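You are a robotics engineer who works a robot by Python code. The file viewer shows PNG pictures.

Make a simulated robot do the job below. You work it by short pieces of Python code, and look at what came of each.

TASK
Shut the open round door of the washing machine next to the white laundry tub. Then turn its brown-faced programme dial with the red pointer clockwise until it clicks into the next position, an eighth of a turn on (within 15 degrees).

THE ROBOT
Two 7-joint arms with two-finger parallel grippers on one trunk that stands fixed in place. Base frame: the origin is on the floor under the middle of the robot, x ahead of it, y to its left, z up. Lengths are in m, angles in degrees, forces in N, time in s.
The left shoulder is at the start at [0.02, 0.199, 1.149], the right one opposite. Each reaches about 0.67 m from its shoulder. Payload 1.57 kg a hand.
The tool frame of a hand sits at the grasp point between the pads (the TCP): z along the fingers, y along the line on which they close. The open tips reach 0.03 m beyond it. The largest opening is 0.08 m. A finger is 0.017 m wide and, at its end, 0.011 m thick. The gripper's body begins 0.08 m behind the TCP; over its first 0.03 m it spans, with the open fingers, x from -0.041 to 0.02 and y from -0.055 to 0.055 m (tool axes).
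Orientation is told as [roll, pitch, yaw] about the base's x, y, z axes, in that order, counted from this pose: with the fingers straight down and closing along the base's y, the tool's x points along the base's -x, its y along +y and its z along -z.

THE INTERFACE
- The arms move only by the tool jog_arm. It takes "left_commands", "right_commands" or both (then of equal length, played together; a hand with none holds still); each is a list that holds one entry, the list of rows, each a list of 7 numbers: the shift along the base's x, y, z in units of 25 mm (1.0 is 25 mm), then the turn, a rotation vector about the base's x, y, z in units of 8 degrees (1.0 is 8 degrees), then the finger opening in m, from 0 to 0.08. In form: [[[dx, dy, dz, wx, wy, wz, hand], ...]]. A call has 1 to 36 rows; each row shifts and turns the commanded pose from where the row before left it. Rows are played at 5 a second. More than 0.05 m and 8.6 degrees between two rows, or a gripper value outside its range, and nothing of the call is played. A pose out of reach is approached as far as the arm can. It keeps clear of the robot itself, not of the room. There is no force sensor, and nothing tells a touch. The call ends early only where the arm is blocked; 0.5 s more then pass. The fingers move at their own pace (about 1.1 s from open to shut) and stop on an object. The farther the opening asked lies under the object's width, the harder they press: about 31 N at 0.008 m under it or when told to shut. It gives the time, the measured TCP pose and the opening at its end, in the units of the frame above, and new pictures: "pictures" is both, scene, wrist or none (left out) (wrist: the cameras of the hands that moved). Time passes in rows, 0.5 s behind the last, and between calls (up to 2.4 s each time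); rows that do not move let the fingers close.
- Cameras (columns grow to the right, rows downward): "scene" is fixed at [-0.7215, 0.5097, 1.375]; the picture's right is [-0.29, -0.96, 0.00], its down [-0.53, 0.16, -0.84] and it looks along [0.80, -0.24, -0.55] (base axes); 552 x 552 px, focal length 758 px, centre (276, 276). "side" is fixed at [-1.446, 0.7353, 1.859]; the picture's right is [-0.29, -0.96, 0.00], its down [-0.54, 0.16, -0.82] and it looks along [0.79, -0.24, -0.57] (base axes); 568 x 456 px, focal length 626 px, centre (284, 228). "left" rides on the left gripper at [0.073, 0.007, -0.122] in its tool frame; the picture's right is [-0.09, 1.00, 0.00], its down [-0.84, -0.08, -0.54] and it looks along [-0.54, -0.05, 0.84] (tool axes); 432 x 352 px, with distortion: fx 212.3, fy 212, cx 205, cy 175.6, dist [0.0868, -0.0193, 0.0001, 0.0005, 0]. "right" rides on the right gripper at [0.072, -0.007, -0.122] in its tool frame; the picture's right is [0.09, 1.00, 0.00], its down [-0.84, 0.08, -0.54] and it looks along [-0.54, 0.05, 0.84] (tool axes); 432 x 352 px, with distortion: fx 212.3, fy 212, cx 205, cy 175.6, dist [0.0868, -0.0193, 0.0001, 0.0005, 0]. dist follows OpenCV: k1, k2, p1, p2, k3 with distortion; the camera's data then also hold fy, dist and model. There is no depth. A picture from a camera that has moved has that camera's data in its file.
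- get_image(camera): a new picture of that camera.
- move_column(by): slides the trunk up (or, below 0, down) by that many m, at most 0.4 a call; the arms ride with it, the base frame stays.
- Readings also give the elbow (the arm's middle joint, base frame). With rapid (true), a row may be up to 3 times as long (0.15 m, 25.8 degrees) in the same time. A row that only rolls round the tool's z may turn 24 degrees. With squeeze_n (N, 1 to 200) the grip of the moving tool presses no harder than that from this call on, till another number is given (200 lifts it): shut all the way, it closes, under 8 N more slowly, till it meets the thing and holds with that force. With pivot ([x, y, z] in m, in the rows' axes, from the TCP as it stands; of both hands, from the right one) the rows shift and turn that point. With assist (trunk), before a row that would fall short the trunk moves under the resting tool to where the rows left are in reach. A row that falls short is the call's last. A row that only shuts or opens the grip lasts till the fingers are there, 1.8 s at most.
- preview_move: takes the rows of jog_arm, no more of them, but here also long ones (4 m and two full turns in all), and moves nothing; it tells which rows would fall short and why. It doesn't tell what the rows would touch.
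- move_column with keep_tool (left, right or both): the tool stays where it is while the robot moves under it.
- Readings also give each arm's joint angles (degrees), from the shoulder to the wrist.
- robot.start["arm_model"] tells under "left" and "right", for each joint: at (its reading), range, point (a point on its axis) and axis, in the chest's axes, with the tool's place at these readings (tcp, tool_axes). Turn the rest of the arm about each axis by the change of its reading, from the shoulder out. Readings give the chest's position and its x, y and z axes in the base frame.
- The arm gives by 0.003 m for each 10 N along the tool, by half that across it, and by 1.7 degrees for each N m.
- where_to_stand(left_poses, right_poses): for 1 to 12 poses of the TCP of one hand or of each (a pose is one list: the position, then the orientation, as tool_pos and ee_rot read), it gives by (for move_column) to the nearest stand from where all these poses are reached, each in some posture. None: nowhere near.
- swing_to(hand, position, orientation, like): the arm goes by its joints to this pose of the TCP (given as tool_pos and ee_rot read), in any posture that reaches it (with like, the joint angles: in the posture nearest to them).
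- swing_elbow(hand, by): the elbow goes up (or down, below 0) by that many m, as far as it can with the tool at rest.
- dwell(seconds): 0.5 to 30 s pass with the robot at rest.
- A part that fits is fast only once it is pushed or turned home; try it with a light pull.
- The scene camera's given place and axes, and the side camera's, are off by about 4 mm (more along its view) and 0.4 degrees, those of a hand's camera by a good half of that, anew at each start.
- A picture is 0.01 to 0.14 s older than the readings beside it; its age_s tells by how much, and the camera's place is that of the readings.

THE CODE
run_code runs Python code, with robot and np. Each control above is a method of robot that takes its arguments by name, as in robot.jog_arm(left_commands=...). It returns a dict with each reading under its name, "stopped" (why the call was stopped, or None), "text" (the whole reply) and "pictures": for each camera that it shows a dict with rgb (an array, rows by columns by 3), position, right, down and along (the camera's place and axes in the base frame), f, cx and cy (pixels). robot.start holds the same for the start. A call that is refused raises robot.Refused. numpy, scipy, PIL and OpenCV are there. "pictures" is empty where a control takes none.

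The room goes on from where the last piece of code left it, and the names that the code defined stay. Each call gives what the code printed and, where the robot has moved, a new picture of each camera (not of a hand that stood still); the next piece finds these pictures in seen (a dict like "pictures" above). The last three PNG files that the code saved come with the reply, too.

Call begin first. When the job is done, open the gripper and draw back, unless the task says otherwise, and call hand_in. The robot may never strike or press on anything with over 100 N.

Request:
begin()

```text
The code runs in /workdir/runs/start0.
time: 0.0
left_tool_pos: [0.3055, 0.3702, 0.9809]
left_ee_rot: [-0.1, 0.0, 0.1]
left_grip_width: 0.0803
left_joint angles: [47.9, 69.1, -26.3, 100.5, 79.5, -115.2, 21.1]
left_elbow: [0.1051, 0.4177, 1.1011]
right_tool_pos: [0.3491, 0.0082, 1.0153]
right_ee_rot: [0.0, 0.0, 0.0]
right_grip_width: 0.0802
right_joint angles: [94.0, 3.3, -76.7, 75.3, -89.6, 104.1, -107.5]
right_elbow: [0.2569, -0.1869, 1.1726]
trunk travel left (down, up): [-0.524, 0.716]
chest position: [0.0001, -0.0004, 1.1495]
chest axes: [[1.0, 0.0, 0.0], [0.0, 1.0, 0.0], [0.0, 0.0, 1.0]]
at 0 s; pictures: scene, right, left, side
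```

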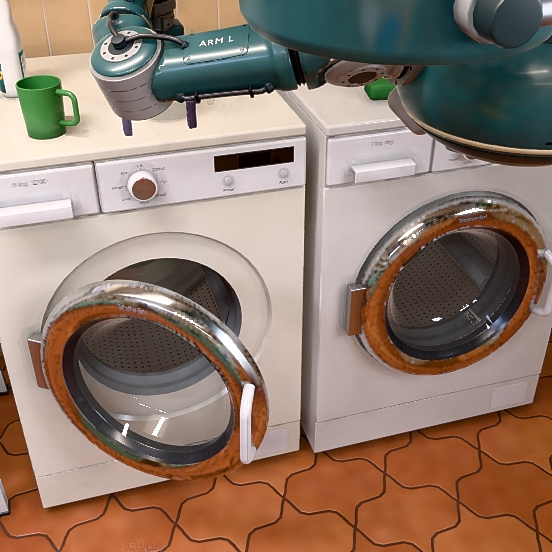

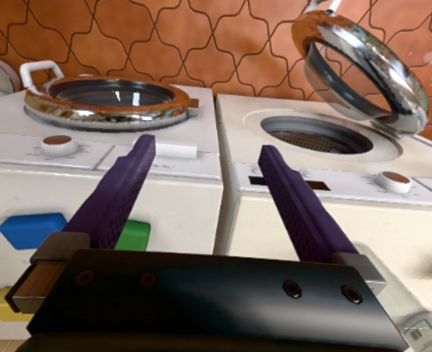

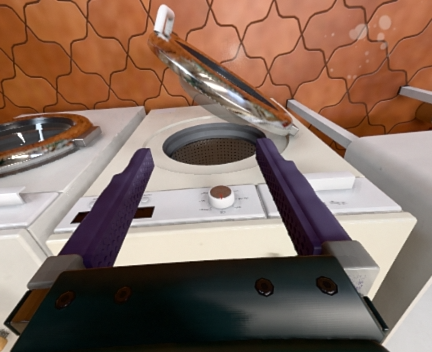

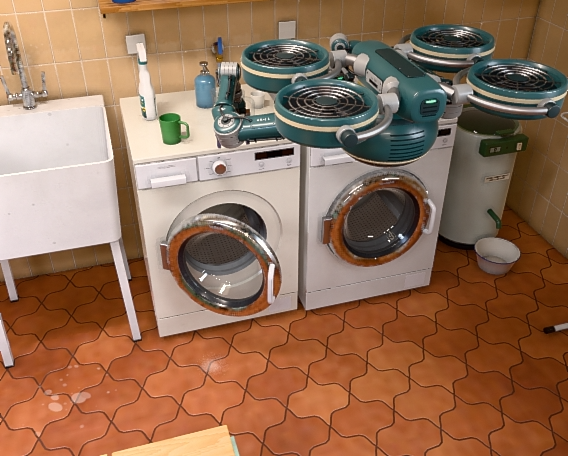

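```python
import cv2, json
from PIL import Image
S=robot.start
print(S.keys())
for k,v in S['pictures'].items():
    print(k,{a:(b if a!='rgb' else b.shape) for a,b in v.items()})
print(S['arm_model'])
def save(pic,name,scale=2,crop=None):
    im=pic['rgb'] if isinstance(pic,dict) else pic
    if crop: im=im[crop[1]:crop[3],crop[0]:crop[2]]
    im=cv2.resize(np.ascontiguousarray(im),None,fx=scale,fy=scale,interpolation=cv2.INTER_CUBIC)
    Image.fromarray(im).save(name)
save(S['pictures']['scene'],'a.png',2)
save(S['pictures']['left'],'b.png',3)
save(S['pictures']['right'],'c.png',3)
```

```text
dict_keys(['stopped', 'text', 'time', 'left_tool_pos', 'left_ee_rot', 'left_grip_width', 'left_joint angles', 'left_elbow', 'right_tool_pos', 'right_ee_rot', 'right_grip_width', 'right_joint angles', 'right_elbow', 'trunk travel left (down, up)', 'chest position', 'chest axes', 'pictures', 'arm_model'])
scene {'position': array([-0.7215,  0.5097,  1.375 ]), 'right': array([-0.2898, -0.9571,  0.    ]), 'down': array([-0.525 ,  0.1589, -0.8361]), 'along': array([ 0.8003, -0.2423, -0.5485]), 'f': 758.3, 'cx': 276.0, 'cy': 276.0, 'age_s': 0.105, 'rgb': (552, 552, 3)}
right {'position': array([0.2757, 0.0022, 1.1372]), 'right': array([-9.290e-02,  9.957e-01,  2.000e-04]), 'down': array([0.8365, 0.078 , 0.5424]), 'along': array([ 0.5401,  0.0506, -0.8401]), 'f': 212.3, 'cx': 205.0, 'cy': 175.6, 'fy': 212.0, 'dist': array([ 0.0868, -0.0193,  0.0001,  0.0005,  0.    ]), 'model': 'radial', 'age_s': 0.029, 'rgb': (352, 432, 3)}
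left {'position': array([0.232 , 0.377 , 1.1039]), 'right': array([ 9.320e-02,  9.956e-01, -7.000e-04]), 'down': array([ 0.836 , -0.0779,  0.5431]), 'along': array([ 0.5407, -0.0512, -0.8397]), 'f': 212.3, 'cx': 205.0, 'cy': 175.6, 'fy': 212.0, 'dist': array([ 0.0868, -0.0193,  0.0001,  0.0005,  0.    ]), 'model': 'radial', 'age_s': 0.047, 'rgb': (352, 432, 3)}
side {'position': array([-1.446 ,  0.7353,  1.859 ]), 'right': array([-0.2899, -0.9571,  0.    ]), 'down': array([-0.5411,  0.1639, -0.8248]), 'along': array([ 0.7894, -0.2391, -0.5654]), 'f': 626.4, 'cx': 284.0, 'cy': 228.0, 'age_s': 0.094, 'rgb': (456, 568, 3)}
{'left': {'at': [47.91, 69.12, -26.28, 100.5, 79.55, -115.17, 21.06], 'range': [[-66.0, 170.0], [-23.0, 147.0], [-147.0, 147.0], [2.0, 144.0], [-164.0, 164.0], [-115.0, 115.0], [-172.0, 172.0]], 'point': [[0.02, 0.1378, 0.0], [0.02, 0.1989, 0.0], [0.039, 0.266, -0.0171], [0.107, 0.4183, -0.047], [0.1779, 0.4186, -0.0212], [0.3047, 0.3698, 0.0426], [0.3047, 0.3698, -0.0124]], 'axis': [[0.0, -1.0, 0.0], [0.6703, 0.0, 0.7421], [-0.2644, -0.9344, 0.2388], [0.325, -0.3195, -0.8901], [-0.8446, 0.3254, -0.4252], [-0.3594, -0.9332, -0.0001], [0.0, -0.0001, 1.0]], 'slides': [False, False, False, False, False, False, False], 'tcp': [0.3047, 0.3698, -0.1674], 'tool_axes': [[-1.0, 0.0, 0.0], [0.0, 1.0, 0.0001], [0.0, 0.0001, -1.0]]}, 'right': {'at': [93.97, 3.32, -76.66, 75.28, -89.56, 104.11, -107.52], 'range': [[-66.0, 170.0], [-23.0, 147.0], [-147.0, 147.0], [2.0, 144.0], [-164.0, 164.0], [-115.0, 115.0], [-172.0, 172.0]], 'point': [[0.02, -0.1378, 0.0], [0.02, -0.1989, 0.0], [0.0915, -0.2031, 0.005], [0.2593, -0.1874, 0.0227], [0.3049, -0.1299, 0.0401], [0.3487, 0.0089, 0.0767], [0.3487, 0.0089, 0.0217]], 'axis': [[0.0, -1.0, 0.0], [0.0693, 0.0, -0.9976], [0.9959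, -0.058, 0.0692], [-0.0808, -0.2304, 0.9697], [0.2921, 0.9248, 0.244], [-0.9536, 0.3011, 0.0], [0.0, 0.0001, -1.0]], 'slides': [False, False, False, False, False, False, False], 'tcp': [0.3487, 0.0089, -0.1333], 'tool_axes': [[-1.0, 0.0002, 0.0], [0.0002, 1.0, 0.0001], [0.0, 0.0001, -1.0]]}}
at 0 s; pictures: a.png, b.png, c.png
```

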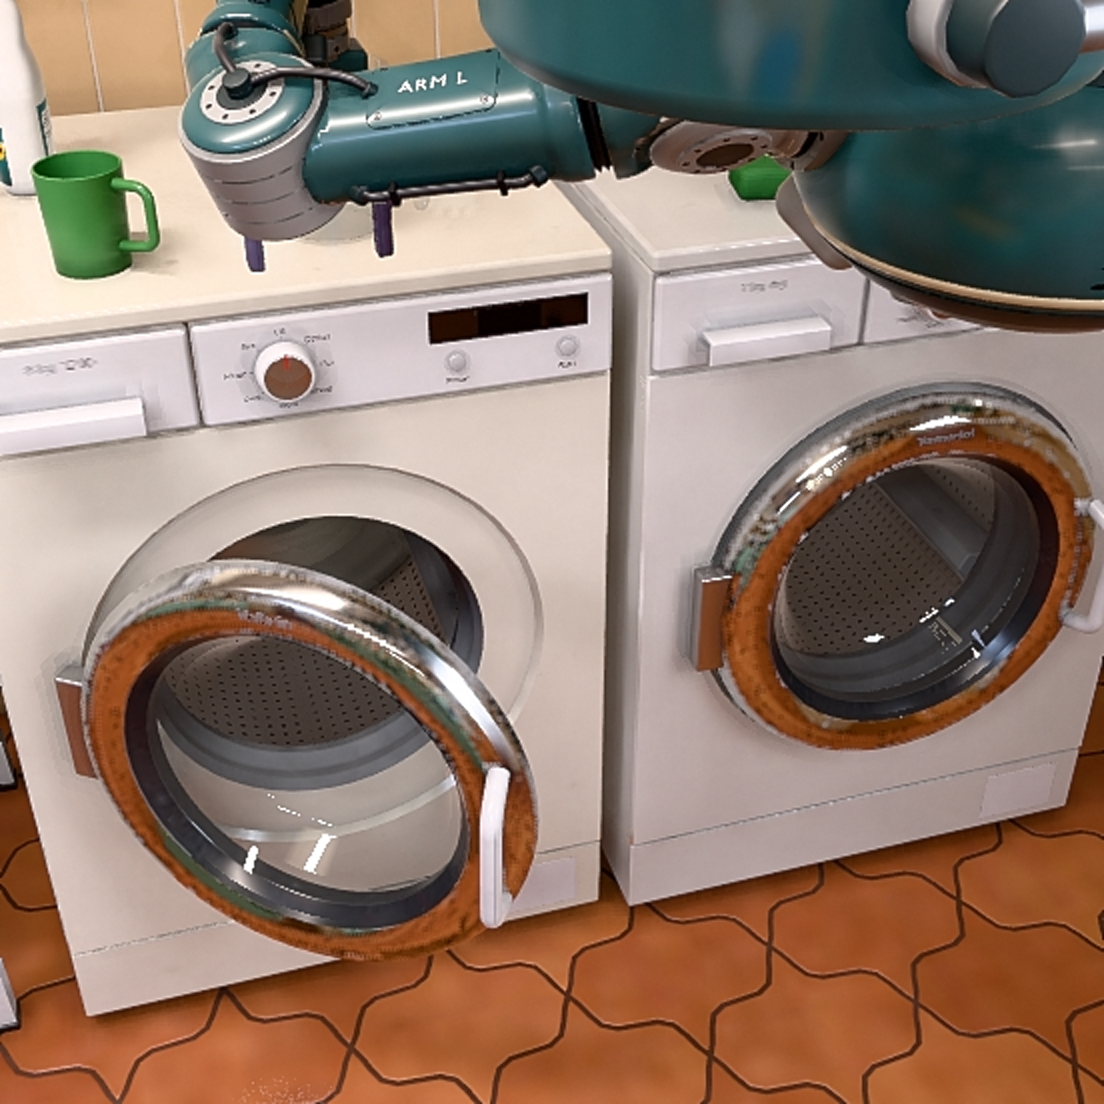

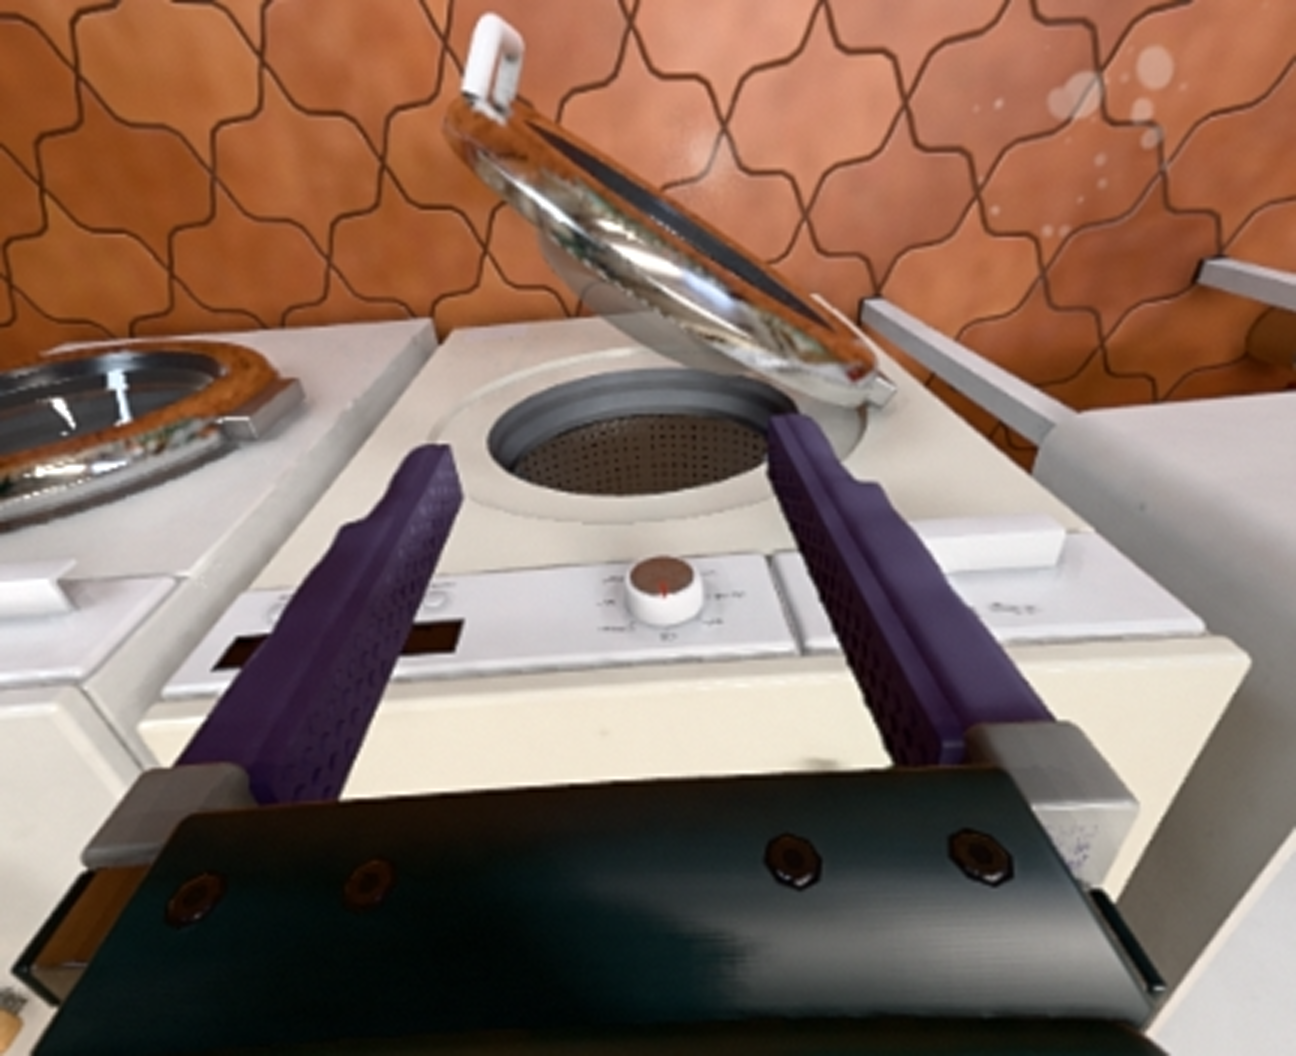

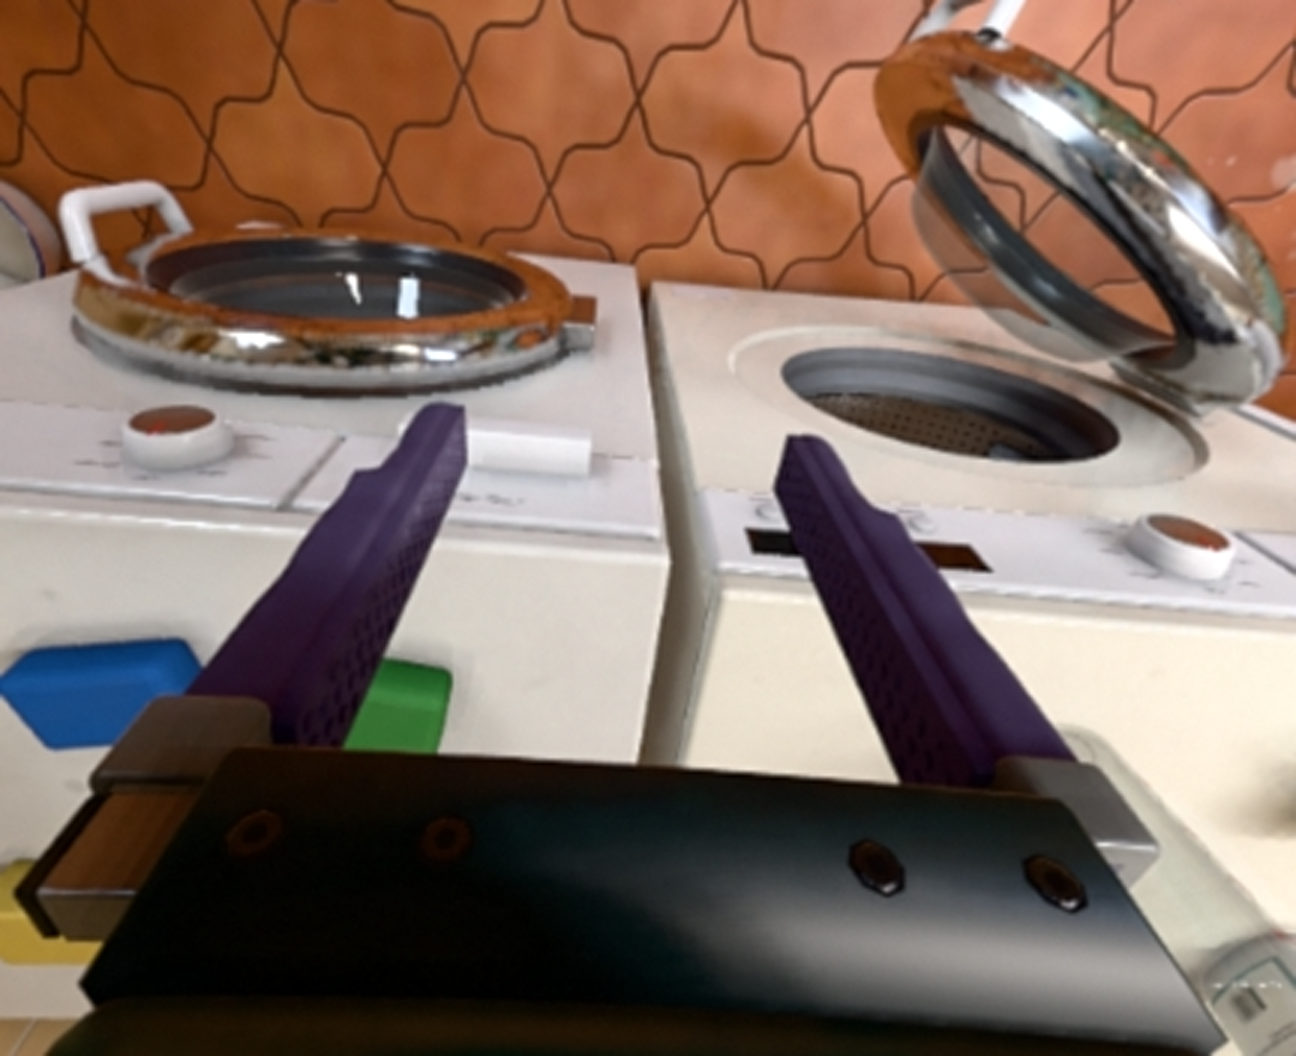

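```python
def ray(pic,u,v):
    f=pic['f'];fy=pic.get('fy',f)
    if 'dist' in pic:
        K=np.array([[f,0,pic['cx']],[0,fy,pic['cy']],[0,0,1]])
        x,y=cv2.undistortPointsIter(np.array([[[u,v]]],float),K,np.array(pic['dist'],float),None,None,(3,100,1e-9))[0,0]
    else:
        x,y=(u-pic['cx'])/f,(v-pic['cy'])/fy
    d=x*np.array(pic['right'])+y*np.array(pic['down'])+np.array(pic['along'])
    return np.array(pic['position'],float),d/np.linalg.norm(d)
def proj(pic,P):
    P=np.atleast_2d(P)-np.array(pic['position'])
    z=P@pic['along'];x=P@pic['right']/z;y=P@pic['down']/z
    if 'dist' in pic:
        k1,k2,p1,p2,k3=pic['dist'];r2=x*x+y*y;s=1+k1*r2+k2*r2**2+k3*r2**3
        x,y=x*s+2*p1*x*y+p2*(r2+2*x*x),y*s+p1*(r2+2*y*y)+2*p2*x*y
    return np.c_[x*pic['f']+pic['cx'],y*pic.get('fy',pic['f'])+pic['cy']]
def tri(obs):
    A=np.zeros((3,3));b=np.zeros(3);R=[]
    for pic,u,v in obs:
        o,d=ray(pic,u,v);M=np.eye(3)-np.outer(d,d);A+=M;b+=M@o;R.append((o,M))
    P=np.linalg.solve(A,b)
    return P.round(4),[round(float(np.linalg.norm(M@(P-o))),4) for o,M in R]
def onplane(pic,u,v,ax,val):
    o,d=ray(pic,u,v);return (o+d*(val-o[ax])/d[ax]).round(4)
P0=S['pictures'];sc,L,Rr,sd=P0['scene'],P0['left'],P0['right'],P0['side']
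def o(pic,u,v,s): return (pic,(u+.5)/s-.5,(v+.5)/s-.5)
print('dial',tri([o(sc,288,377,2),o(L,662,576,3),o(Rr,1188,533,3)]))
print('display TL',tri([o(sc,428,312,2),o(L,457,653,3),o(Rr,992,571,3)]))
print('display TR',tri([o(sc,588,293,2),o(L,213,670,3),o(Rr,751,555,3)]))
print('bottom right corner',tri([o(sc,598,899,2),o(L,453,328,3),o(Rr,652,282,3)]))
print('floor', onplane(*o(sc,598,899,2),2,0),onplane(*o(sc,88,1016,2),2,0),onplane(*o(sc,631,905,2),2,0),onplane(*o(sc,1066,805,2),2,0))
print('handle top',tri([o(sc,496,776,2),o(L,490,28,3)]))
print('handle top base',tri([o(sc,496,776,2),o(L,485,95,3)]))
print('hinge top',tri([o(sc,68,675,2),o(L,880,392,3)]))
print('hinge2 top',tri([o(sc,712,574,2),o(L,238,428,3),o(Rr,580,335,3)]))
save(sd,'a.png',2)
save(sc,'b.png',4,(0,220,290,500))
```

```text
dial (array([0.4759, 0.3848, 0.7821]), [0.0018, 0.0026, 0.0014])
display TL (array([0.4955, 0.2552, 0.8164]), [0.0012, 0.0024, 0.0032])
display TR (array([0.4959, 0.1068, 0.8159]), [0.0006, 0.0009, 0.0014])
bottom right corner (array([0.5054, 0.0813, 0.0263]), [0.0015, 0.003, 0.0021])
floor [0.5273 0.0733 0.    ] [0.5245 0.6797 0.    ] [0.5062 0.0379 0.    ] [ 0.5077 -0.5698  0.    ]
handle top (array([0.184 , 0.2897, 0.5457]), [0.0061, 0.0061])
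handle top base (array([0.2185, 0.2772, 0.5142]), [0.0022, 0.0022])
hinge top (array([0.4903, 0.6161, 0.4956]), [0.0027, 0.0027])
hinge2 top (array([ 0.4611, -0.0176,  0.508 ]), [0.0019, 0.0031, 0.0021])
at 0 s; pictures: a.png, b.png
```

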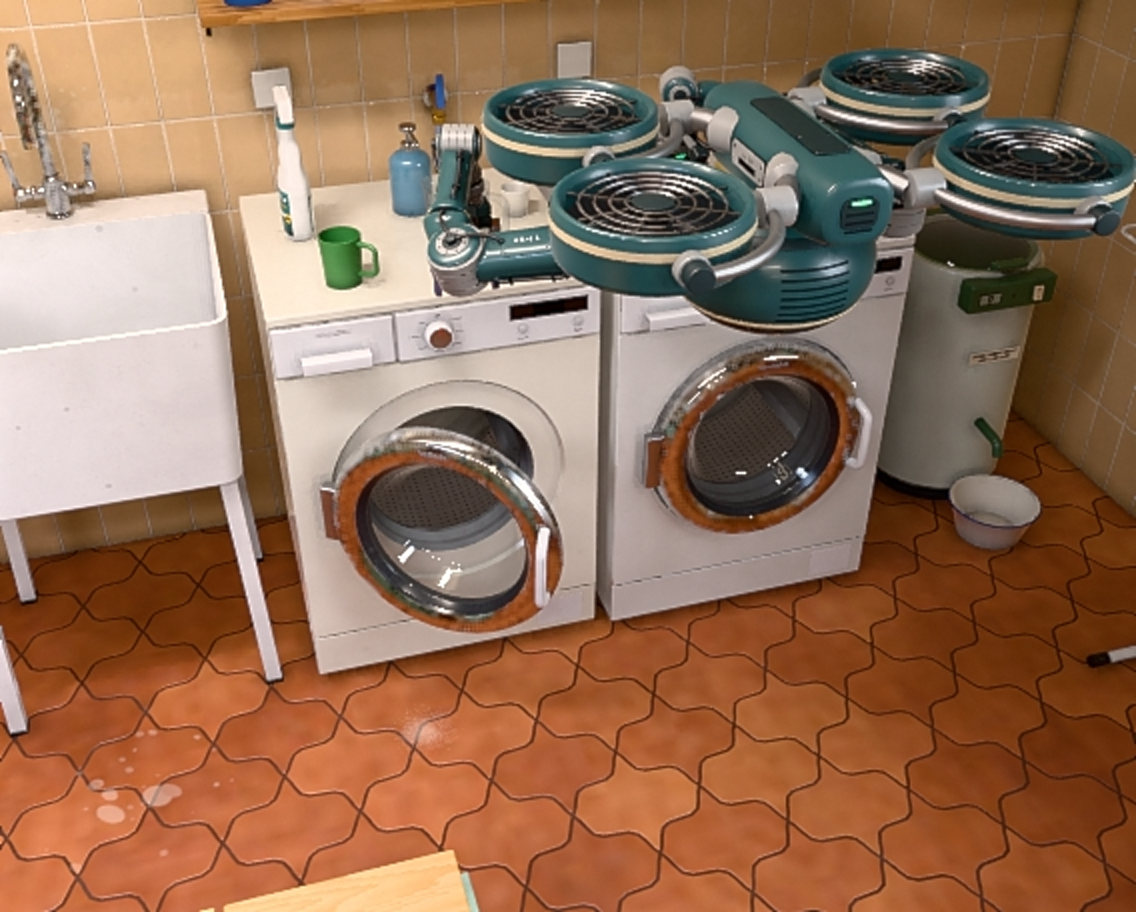

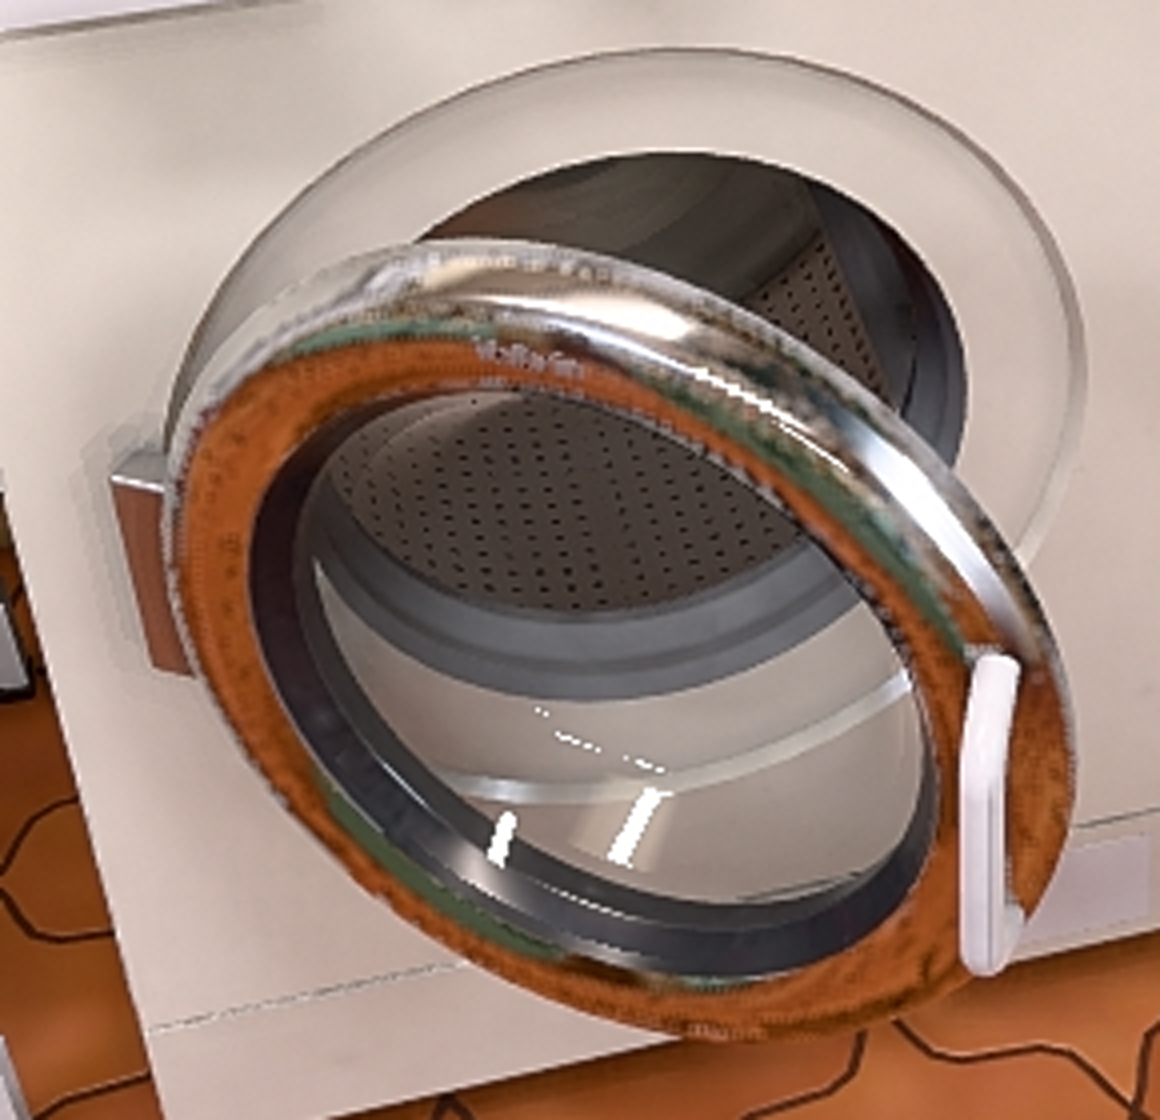

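```python
from scipy.optimize import least_squares
def sym(pl,pr):
    def r(p): return np.r_[proj(sd,p)[0]-np.array(pl)/2, proj(sd,p*[1,-1,1])[0]-np.array(pr)/2]
    s=least_squares(r,np.array([0,0.3,1.3]));return s.x.round(3),s.fun.round(1)
print('front rotor',sym((571,110),(904,72)))
print('rear rotor',sym((654,200),(1033,155)))
p,_=sym((571,110),(904,72)); d=(p-sd['position'])@sd['along']; print('rotor R',90/2/sd['f']*d)
print('belly centre-ish', onplane(*o(sd,775,300,2),1,0), onplane(*o(sd,775,330,2),1,0), onplane(*o(sd,857,205,2),1,0))
# recess circle on the machine front
pts=[(690,47),(1085,370),(1010,150),(400,138),(230,305),(1060,490),(860,68)]
Q=np.array([onplane(sc,(u+.5)/4-.5,(v+.5)/4-.5+220,0,0.503) for u,v in pts]);
s=least_squares(lambda p:np.hypot(Q[:,1]-p[0],Q[:,2]-p[1])-p[2],[0.38,0.44,0.2]);print('recess',s.x,s.fun.round(4))
pts=[(680,152),(967,390),(900,240),(520,183),(420,238),(800,175)]
Q=np.array([onplane(sc,(u+.5)/4-.5,(v+.5)/4-.5+220,0,0.503) for u,v in pts]);
s=least_squares(lambda p:np.hypot(Q[:,1]-p[0],Q[:,2]-p[1])-p[2],[0.38,0.44,0.2]);print('hole',s.x,s.fun.round(4))
print('handle2 ', tri([o(sc,1085,506,2),o(Rr,100,268,3)]), tri([o(sc,1068,618,2),o(Rr,185,230,3)]))
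print('handle1 bases', tri([(sc,(985+.5)/4-.5,(662+.5)/4-.5+220),o(L,490,110,3),o(Rr,990,38,3)]))
print('hinge1 front-left-top', tri([(sc,(113+.5)/4-.5,(479+.5)/4-.5+220),o(L,897,388,3)]))
print('hinge2 front-left-top', tri([o(sc,696,580,2),o(L,250,418,3),o(Rr,596,324,3)]))
print('top corner', tri([o(sc,610,255,2),o(L,140,725,3),o(Rr,722,590,3)]))
save(sc,'a.png',4,(320,170,552,400))
save(Rr,'b.png',5,(0,40,230,170))
save(L,'c.png',6,(130,0,320,180))
```

```text
front rotor (array([0.138, 0.251, 1.292]), array([-0.1, -1. ,  0.1,  1. ]))
rear rotor (array([-0.183,  0.25 ,  1.289]), array([ 0. ,  0.3, -0. , -0.4]))
rotor R 0.12117726508620691
belly centre-ish [-0.0203  0.      1.0444] [-0.0298  0.      1.0015] [-0.2047  0.      1.262 ]
recess [0.37096429 0.45430159 0.22292061] [-0.0021 -0.002   0.0046 -0.0028  0.0027 -0.0006  0.0001]
hole [0.38215243 0.451311   0.16838589] [ 0.0008  0.0004 -0.0009 -0.0003 -0.0001  0.0001]
handle2  (array([ 0.4433, -0.4379,  0.522 ]), [0.0028, 0.0028]) (array([ 0.4324, -0.4399,  0.3813]), [0.0029, 0.0029])
handle1 bases (array([0.222 , 0.2784, 0.5168]), [0.0015, 0.0068, 0.0066])
hinge1 front-left-top (array([0.4862, 0.6287, 0.4974]), [0.0005, 0.0005])
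hinge2 front-left-top (array([4.505e-01, 2.000e-04, 5.106e-01]), [0.003, 0.0036, 0.0033])
top corner (array([0.4994, 0.0847, 0.8497]), [0.0014, 0.0024, 0.0019])
at 0 s; pictures: a.png, b.png, c.png
```

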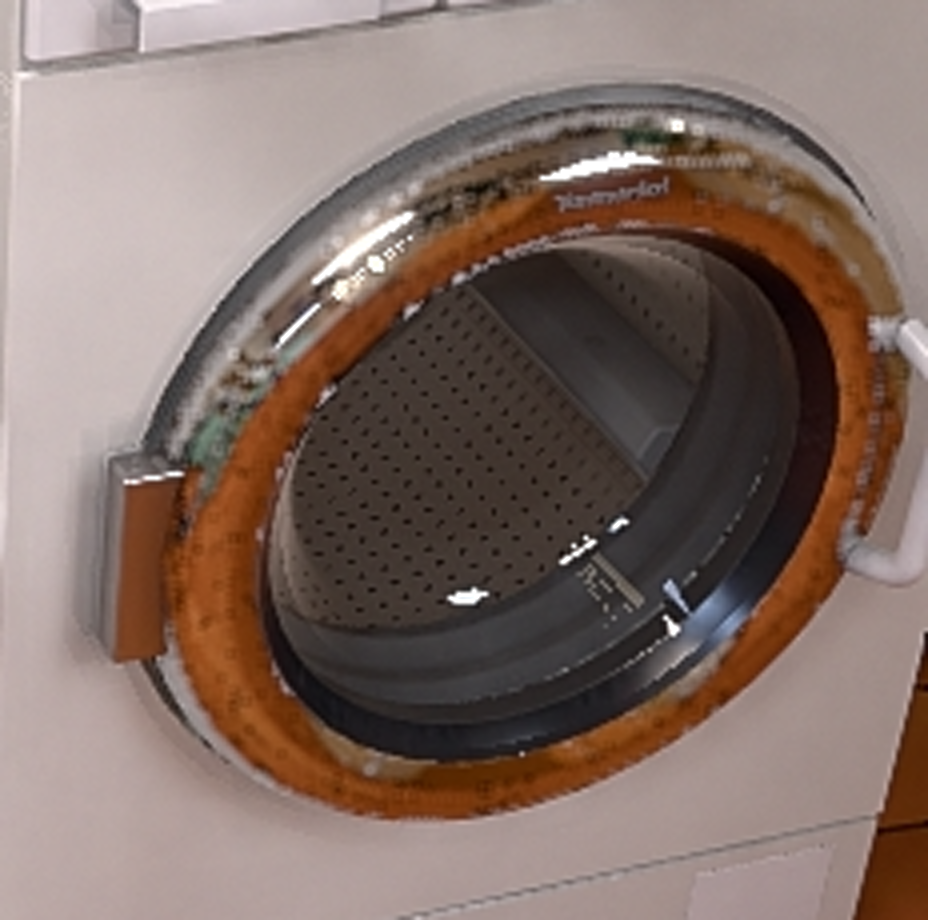

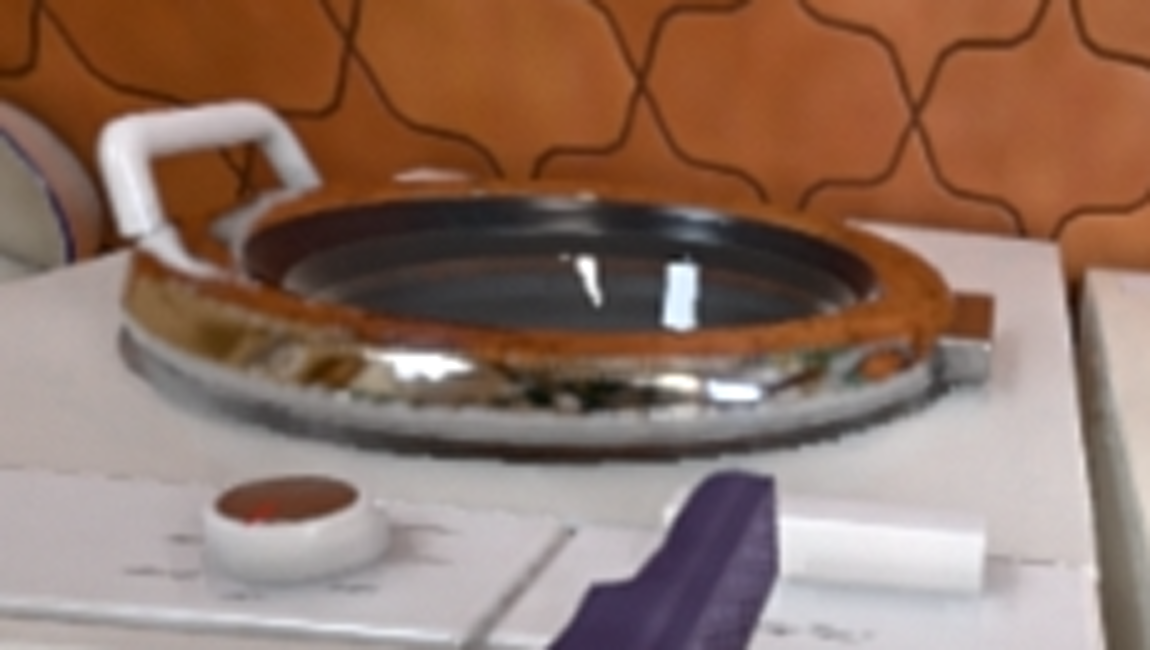

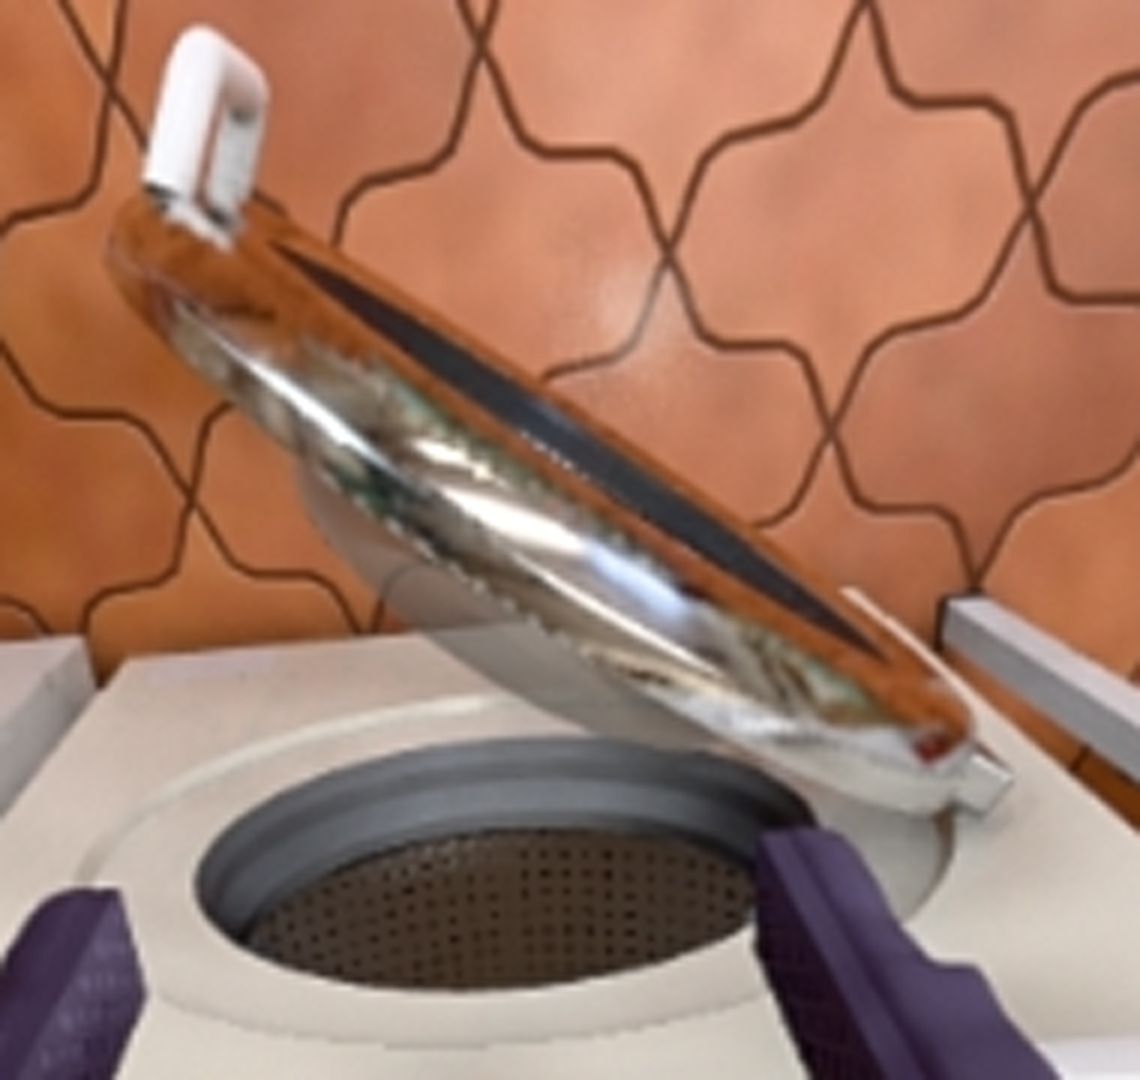

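```python
def circ_res(p,obs):
    c=p[:3];yaw=p[3];r=p[4]
    t=np.linspace(0,2*np.pi,3000)
    e=np.array([-np.sin(yaw),np.cos(yaw),0])
    C=c+r*(np.outer(np.cos(t),e)+np.outer(np.sin(t),[0,0,1]))
    out=[]
    for pic,pts in obs:
        uv=proj(pic,C);T=np.gradient(uv,axis=0);T/=np.linalg.norm(T,axis=1)[:,None]
        for q in pts:
            i=np.argmin(((uv-q)**2).sum(1));d=q-uv[i];out.append(d[0]*T[i,1]-d[1]*T[i,0])
    return np.array(out)
def cv(pts,s,off=(0,0)): return (np.array(pts)+.5)/s-.5+off
obs1=[(sc,cv([(250,570),(272,480),(340,412),(450,387),(560,392),(700,445),(800,520),(890,615),(935,720),(940,800),(910,890),(840,953),(720,980),(600,962),(480,905),(380,830),(290,710)],4,(0,220))),
      (L,cv([(270,240),(890,662),(560,398),(560,470),(400,362),(700,565),(700,494),(400,300)],6,(130,0)))]
s1=least_squares(circ_res,[0.33,0.44,0.45,-0.6,0.165],args=(obs1,),diff_step=1e-3);print(s1.x.round(4),np.degrees(s1.x[3]),s1.fun.round(1))
obs2=[(sc,cv([(268,590),(300,440),(400,322),(520,255),(650,228),(770,258),(835,360),(825,490),(760,615),(640,715),(480,760),(350,738),(285,675)],4,(320,170))),
      (Rr,cv([(243,252),(300,215),(450,197),(600,198),(780,222),(878,285),(800,322),(650,333),(450,322),(300,295)],5,(0,40)))]
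s2=least_squares(circ_res,[0.44,-0.25,0.45,0.01,0.165],args=(obs2,),diff_step=1e-3);print(s2.x.round(4),np.degrees(s2.x[3]),s2.fun.round(1))
print('m2 top corner',tri([o(sc,655,268,2),o(Rr,667,542,3),o(L,78,688,3)]))
print('m2 bottom corner',tri([o(sc,631,905,2),o(Rr,636,266,3),o(L,432,318,3)]))
```

```text
[ 0.3293  0.4356  0.4467 -0.6078  0.1712] -34.82454349903769 [-0.2 -0.   0.3 -0.9  0.3  0.7 -0.1  1.2  0.3 -0.8 -0.9 -0.   0.7  1.
  0.1  0.2 -0.6 -1.  -0.   0.  -0.4  0.4  0.3 -0.  -0.5]
[ 0.4373 -0.2481  0.4498 -0.0056  0.1696] -0.3200215611717115 [-1.8  0.7  0.9 -0.   0.2  1.2 -0.1 -0.3  1.5  1.6 -0.3 -0.2 -0.4 -2.2
 -1.6 -1.  -0.3  0.4  1.2  0.4 -0.5 -0.6  0.2]
m2 top corner (array([0.4782, 0.0507, 0.8389]), [0.0017, 0.0033, 0.0027])
m2 bottom corner (array([0.4842, 0.0504, 0.0283]), [0.0041, 0.0042, 0.0044])
at 0 s; pictures: none, as the robot has not moved
```

```python
from scipy.spatial.transform import Rotation as Rot
R0=np.diag([-1.,1,-1])
def Rm(rpy): return Rot.from_euler('xyz',rpy,degrees=True).as_matrix()@R0
def rpy(R): return Rot.from_matrix(R@R0).as_euler('xyz',degrees=True)
last=dict(S)
def pose(h,r=None):
    r=r or last
    return np.array(r[h+'_tool_pos'],float),Rm(r[h+'_ee_rot'])
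def rows_between(p0,Ra,p1,Rb,g,step=0.02,astep=6,n=None):
    rv=Rot.from_matrix(Rb@Ra.T).as_rotvec(degrees=True);d=np.array(p1)-p0
    n=n or max(1,int(np.ceil(max(np.linalg.norm(d)/step,np.linalg.norm(rv)/astep))))
    return [list(map(float,np.r_[d/n/0.025,rv/n/8,g])) for _ in range(n)]
def show(r):
    global last
    last=r
    print(r['text'] if r.get('stopped') else {k:v for k,v in r.items() if k not in('text','pictures','chest axes','stopped')})
def jog(h,rows,**k):
    r=robot.jog_arm(**{h+'_commands':[rows]},**k);show(r);return r
H=np.array([0.482,0.612,0]); 
def door_pt(Pc,ang):  # point given for the shut door, door opened by ang
    return H+Rot.from_euler('z',-ang,degrees=True).apply(np.array(Pc)-H)
Pc=np.array([0.455,0.233,0.563])
Rpush=lambda ang: Rm([0,-70,-ang*0.7])
print(door_pt(Pc,34.8), Rpush(35)[:,2])
tip=door_pt(Pc,44); pre=tip-0.03*Rpush(35)[:,2]; print(pre)
p,Rl=pose('left')
rows=rows_between(p,Rl,pre+[0,0,0.27],Rpush(35),0.0)
print(len(rows)); r=robot.preview_move(left_commands=[rows]);print(r['text'])
print(robot.where_to_stand(left_poses=[list(pre)+[0,-70,-24.5],[0.43,0.233,0.573,0,-70,0]])['text'])
```

```text
[0.24352853 0.31619372 0.563     ] [ 0.85508389 -0.38968418 -0.34202014]
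[0.17364979 0.36981652 0.5732606 ]
13
every row is in reach
by: -0.3
at 0 s; pictures: scene, side
```

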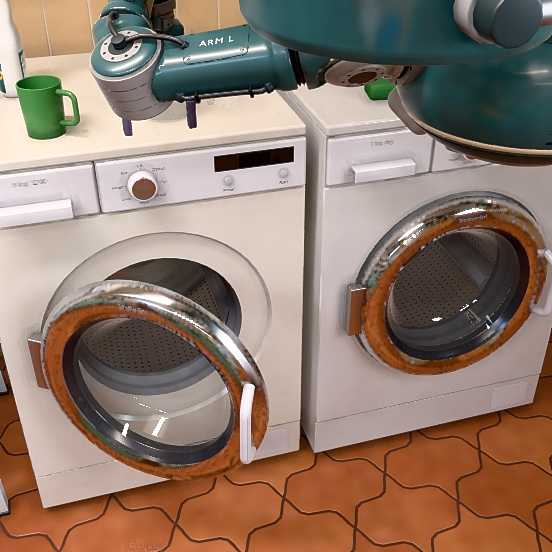

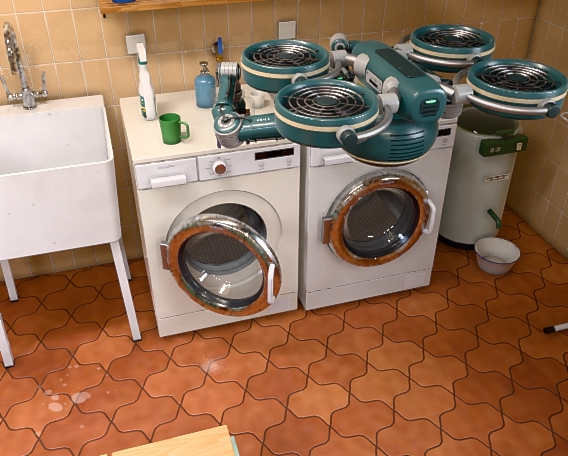

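```python
p,Rl=pose('left')
rows=rows_between(p,Rl,pre+[0,0,0.30],Rpush(35),0.0,astep=4.5)
r=jog('left',rows)
```

```text
{'time': 5.0, 'left_tool_pos': [0.1714, 0.3693, 0.8742], 'left_ee_rot': [1.3, -70.1, -25.4], 'left_grip_width': 0.0001, 'left_joint angles': [107.3, 146.8, -139.1, 104.0, 154.1, -48.0, -116.6], 'left_elbow': [-0.153, 0.3438, 1.0738], 'right_tool_pos': [0.3492, 0.0082, 1.0152], 'right_ee_rot': [0.0, 0.0, 0.0], 'right_grip_width': 0.0802, 'right_joint angles': [93.9, 3.4, -76.9, 75.4, -89.6, 103.8, -107.5], 'right_elbow': [0.2592, -0.1886, 1.172], "left joints allow a turn about the tool's z of": [50.0, -290.0], 'trunk travel left (down, up)': [-0.524, 0.716], 'chest position': [0.001, 0.0007, 1.1501]}
at 5 s; pictures: scene, left, side
```

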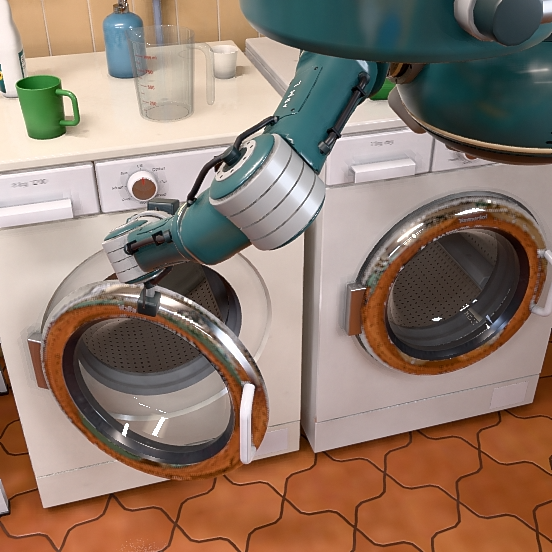

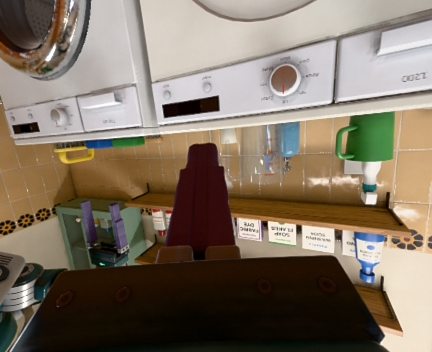

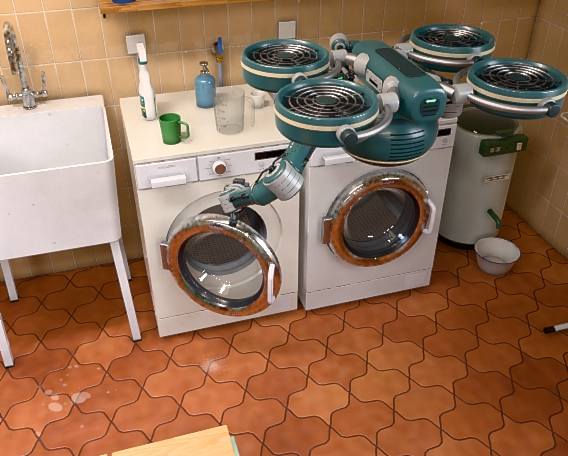

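```python
L1=seen['left']; sc1=seen['scene']
save(L1,'a.png',8,(245,40,335,120))
def arc_rows(p,Rl,a0,a1,da,dz=0,g=0.0):
    rows=[]
    n=max(1,int(np.ceil(abs(a1-a0)/da)))
    for a in np.linspace(a0,a1,n+1)[1:]:
        Rb=Rpush(min(max(a,0),35)); q=door_pt(Pc,a)-0.03*Rb[:,2]+[0,0,dz]
        rows+=rows_between(p,Rl,q,Rb,g,n=1);p,Rl=q,Rb
    return rows
p,Rl=pose('left')
rows=arc_rows(p,Rl,44,-2,1.5,dz=0.30)
print(len(rows));r=robot.preview_move(left_commands=[rows]);print(r['text'],r.keys())
AM=S['arm_model']
def fk(h,q):
    m=AM[h];T=np.eye(4);pts=[]
    for i in range(7):
        a=np.array(m['axis'][i]);pt=np.array(m['point'][i]);pts.append(T[:3,:3]@pt+T[:3,3])
        Ri=Rot.from_rotvec(a/np.linalg.norm(a)*np.radians(q[i]-m['at'][i])).as_matrix()
        Ti=np.eye(4);Ti[:3,:3]=Ri;Ti[:3,3]=pt-Ri@pt;T=T@Ti
    return T[:3,:3]@m['tcp']+T[:3,3],T[:3,:3]@np.array(m['tool_axes']).T,np.array(pts)
a,b,c=fk('left',last['left_joint angles']);print(a+last['chest position'],rpy(b),c+last['chest position'])
```

```text
31
left hand would fall short: row 9, 10, 11, 12, 13, 14, 15, 16, 17, 18, 19, 20, 21, 22, 23, 24, 25, 26, 27, 28, 29, 30, 31 (row 9: joint 2, 3 at its end (1 is at the shoulder); short by 0.009 m and 1.0 degrees; another posture of the arm reaches the last pose; with assist the robot looks for a place from which the rows are in reach) dict_keys(['stopped', 'text', 'left hand would fall short', 'pictures'])
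[0.17248891 0.37016287 0.87413217] [  1.11189514 -70.05418071 -25.14761528] [[ 0.021       0.1385      1.1501    ]
 [ 0.021       0.1996      1.1501    ]
 [-0.03639526  0.23889041  1.13227116]
 [-0.15537225  0.34481558  1.0744989 ]
 [-0.11948313  0.39046418  1.02632508]
 [-0.00789822  0.45035613  0.94575286]
 [ 0.03934976  0.42935918  0.92699768]]
at 5 s; pictures: scene, side, a.png
```

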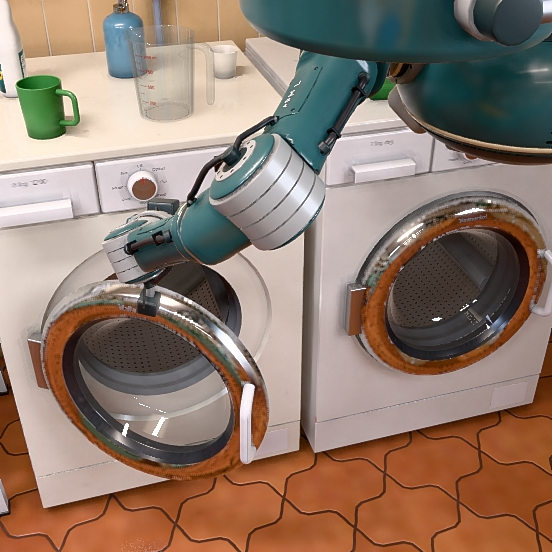

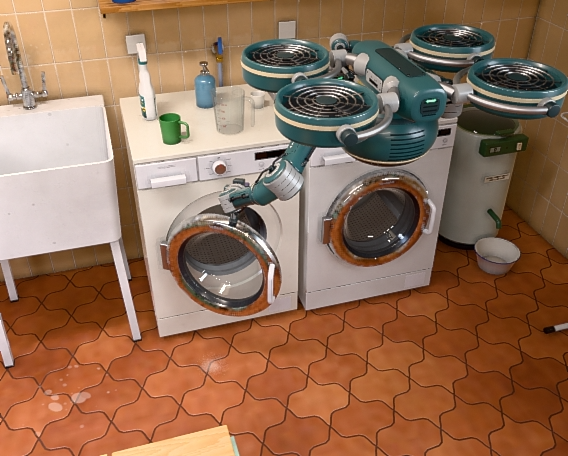

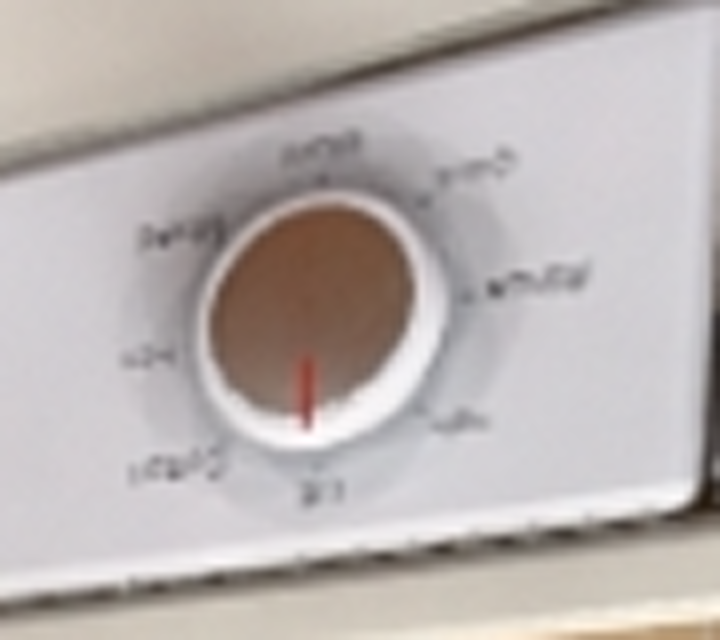

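```python
rng=np.random.default_rng(0)
def ik(h,P,R,chest,q0,w=0.02):
    lim=np.array(AM[h]['range']);mid=lim.mean(1);half=(lim[:,1]-lim[:,0])/2
    def res(q):
        a,b,_=fk(h,q)
        return np.r_[(a+chest-P)*100,Rot.from_matrix(b@R.T).as_rotvec()*20,w*((q-mid)/half)**3*5]
    s=least_squares(res,np.clip(q0,lim[:,0]+.1,lim[:,1]-.1),bounds=(lim[:,0],lim[:,1]),max_nfev=80,x_scale=50)
    return s.x,np.linalg.norm(s.fun[:6]),np.min(np.minimum(s.x-lim[:,0],lim[:,1]-s.x))
def sols(h,P,R,chest,n=14):
    lim=np.array(AM[h]['range']);out=[]
    for i in range(n):
        q,e,m=ik(h,P,R,chest,rng.uniform(lim[:,0],lim[:,1]))
        if e<0.1 and not any(np.abs(q-x).max()<12 for x,_ in out): out.append((q,m))
    return sorted(out,key=lambda t:-t[1])
ch=np.array([0,0,0.85])
for q,m in sols('left',pre,Rpush(35),ch):
    print('start',q.round(0),round(m),(fk('left',q)[2][3]+ch).round(2))
    for a in (30,20,10,0):
        Rb=Rpush(a);q,e,m=ik('left',door_pt(Pc,a)-0.03*Rb[:,2],Rb,ch,q)
        print('   ',a,q.round(0),round(e,2),round(m),(fk('left',q)[2][3]+ch).round(2))
```

```text
start [ -8. 100. -89. 103.  67.  75.  -6.] 40 [0.02 0.44 0.87]
    30 [ -3.  98. -77. 120.  83.  56. -22.] 0.0 24 [0.03 0.44 0.86]
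    20 [  0.  88. -66. 127. 109.  47. -46.] 0.0 17 [0.03 0.44 0.82]
    10 [ 16.  74. -68. 124. 135.  48. -70.] 0.0 20 [0.05 0.42 0.77]
    0 [ 30.  59. -71. 114. 151.  53. -82.] 0.0 13 [0.1  0.39 0.73]
start [-37.   8.  66. 103. 106. -84. -85.] 29 [-0.11  0.26  0.66]
    30 [-37.   3.  48. 120.  93. -63. -73.] 0.0 24 [-0.11  0.23  0.65]
    20 [-37.  10.  27. 127.  72. -38. -52.] 0.0 17 [-0.1   0.25  0.65]
    10 [-27.  28.   2. 124.  11. -26.  16.] 0.0 20 [-0.05  0.31  0.65]
    0 [ -4.  36. -21. 114. -17. -38.  53.] 0.0 30 [0.03 0.33 0.65]
start [141.  79. 116. 103.  72.  81.  -9.] 29 [0.04 0.44 0.86]
    30 [148.  80. 128. 120.  86.  61. -23.] 0.0 19 [0.04 0.44 0.86]
    20 [158.  93. 137. 127. 109.  46. -47.] 0.0 10 [0.03 0.44 0.82]
    10 [170. 113. 143. 124. 139.  40. -83.] 0.0 0 [0.02 0.41 0.74]
    0 [170. 130. 147. 118. 132.  41. -89.] 4.99 0 [0.01 0.37 0.68]
start [-40.   9.  63. 103. -71.  80.  94.] 26 [-0.12  0.26  0.66]
    30 [-39.   5.  46. 120. -85.  60. 106.] 0.0 24 [-0.11  0.24  0.65]
    20 [ -35.    5.   30.  127. -109.   43.  125.] 0.0 17 [-0.1   0.23  0.64]
    10 [ -20.   -5.   22.  124. -137.   44.  139.] 0.0 18 [-0.04  0.19  0.62]
    0 [  -5.  -14.   19.  114. -157.   41.  145.] 0.0 7 [0.03 0.15 0.61]
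start [  85.  124. -147.  103.   23.   47.   24.] 0 [-0.1   0.4   0.84]
    30 [ -3.  98. -77. 120.  83.  56. -22.] 0.0 24 [0.03 0.44 0.86]
    20 [  0.  88. -66. 127. 109.  47. -46.] 0.0 17 [0.03 0.44 0.82]
    10 [ 16.  74. -68. 124. 135.  48. -70.] 0.0 20 [0.05 0.42 0.77]
    0 [ 30.  59. -71. 114. 151.  53. -82.] 0.0 13 [0.1  0.39 0.73]
start [  67.  112. -144.  103. -136.  -56. -172.] 0 [-0.06  0.43  0.86]
    30 [  91.  119. -147.  121. -137.  -23. -172.] 1.27 0 [-0.08  0.42  0.83]
    20 [ 106.  119. -147.  128. -131.   -1. -172.] 4.69 0 [-0.07  0.42  0.8 ]
    10 [ -27.   25.    4.  124. -164.   26. -171.] 0.0 0 [-0.05  0.3   0.65]
    0 [  -9.   20.   -0.  113. -164.   33. -172.] 2.03 0 [0.01 0.28 0.62]
at 5 s; pictures: none, as the robot has not moved
```

```python
try:
    r=robot.swing_to(hand='left',position=list(map(float,pre+[0,0,0.31])),orientation=[0,-70,-24.5],like=[-15,85,-70,103,55,78,0]);show(r)
except robot.Refused as e: print('refused',e)
p,Rl=pose('left')
rows=arc_rows(p,Rl,44,-2,1.5,dz=0.30)
r=robot.preview_move(left_commands=[rows]);print(r['text'])
```

```text
{'time': 10.3, 'left_tool_pos': [0.1723, 0.369, 0.883], 'left_ee_rot': [-0.6, -69.9, -23.9], 'left_grip_width': 0.0001, 'left_joint angles': [-15.1, 102.8, -84.2, 105.9, 68.4, 77.4, -6.8], 'left_elbow': [0.0314, 0.4382, 1.1729], 'right_tool_pos': [0.3491, 0.0083, 1.0154], 'right_ee_rot': [0.0, 0.0, 0.0], 'right_grip_width': 0.0802, 'right_joint angles': [94.3, 3.4, -77.1, 75.2, -89.1, 103.8, -107.5], 'right_elbow': [0.2592, -0.1886, 1.172], 'trunk travel left (down, up)': [-0.524, 0.716], 'chest position': [-0.0001, 0.0004, 1.1477]}
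every row is in reach
at 10 s; pictures: scene, left, side
```

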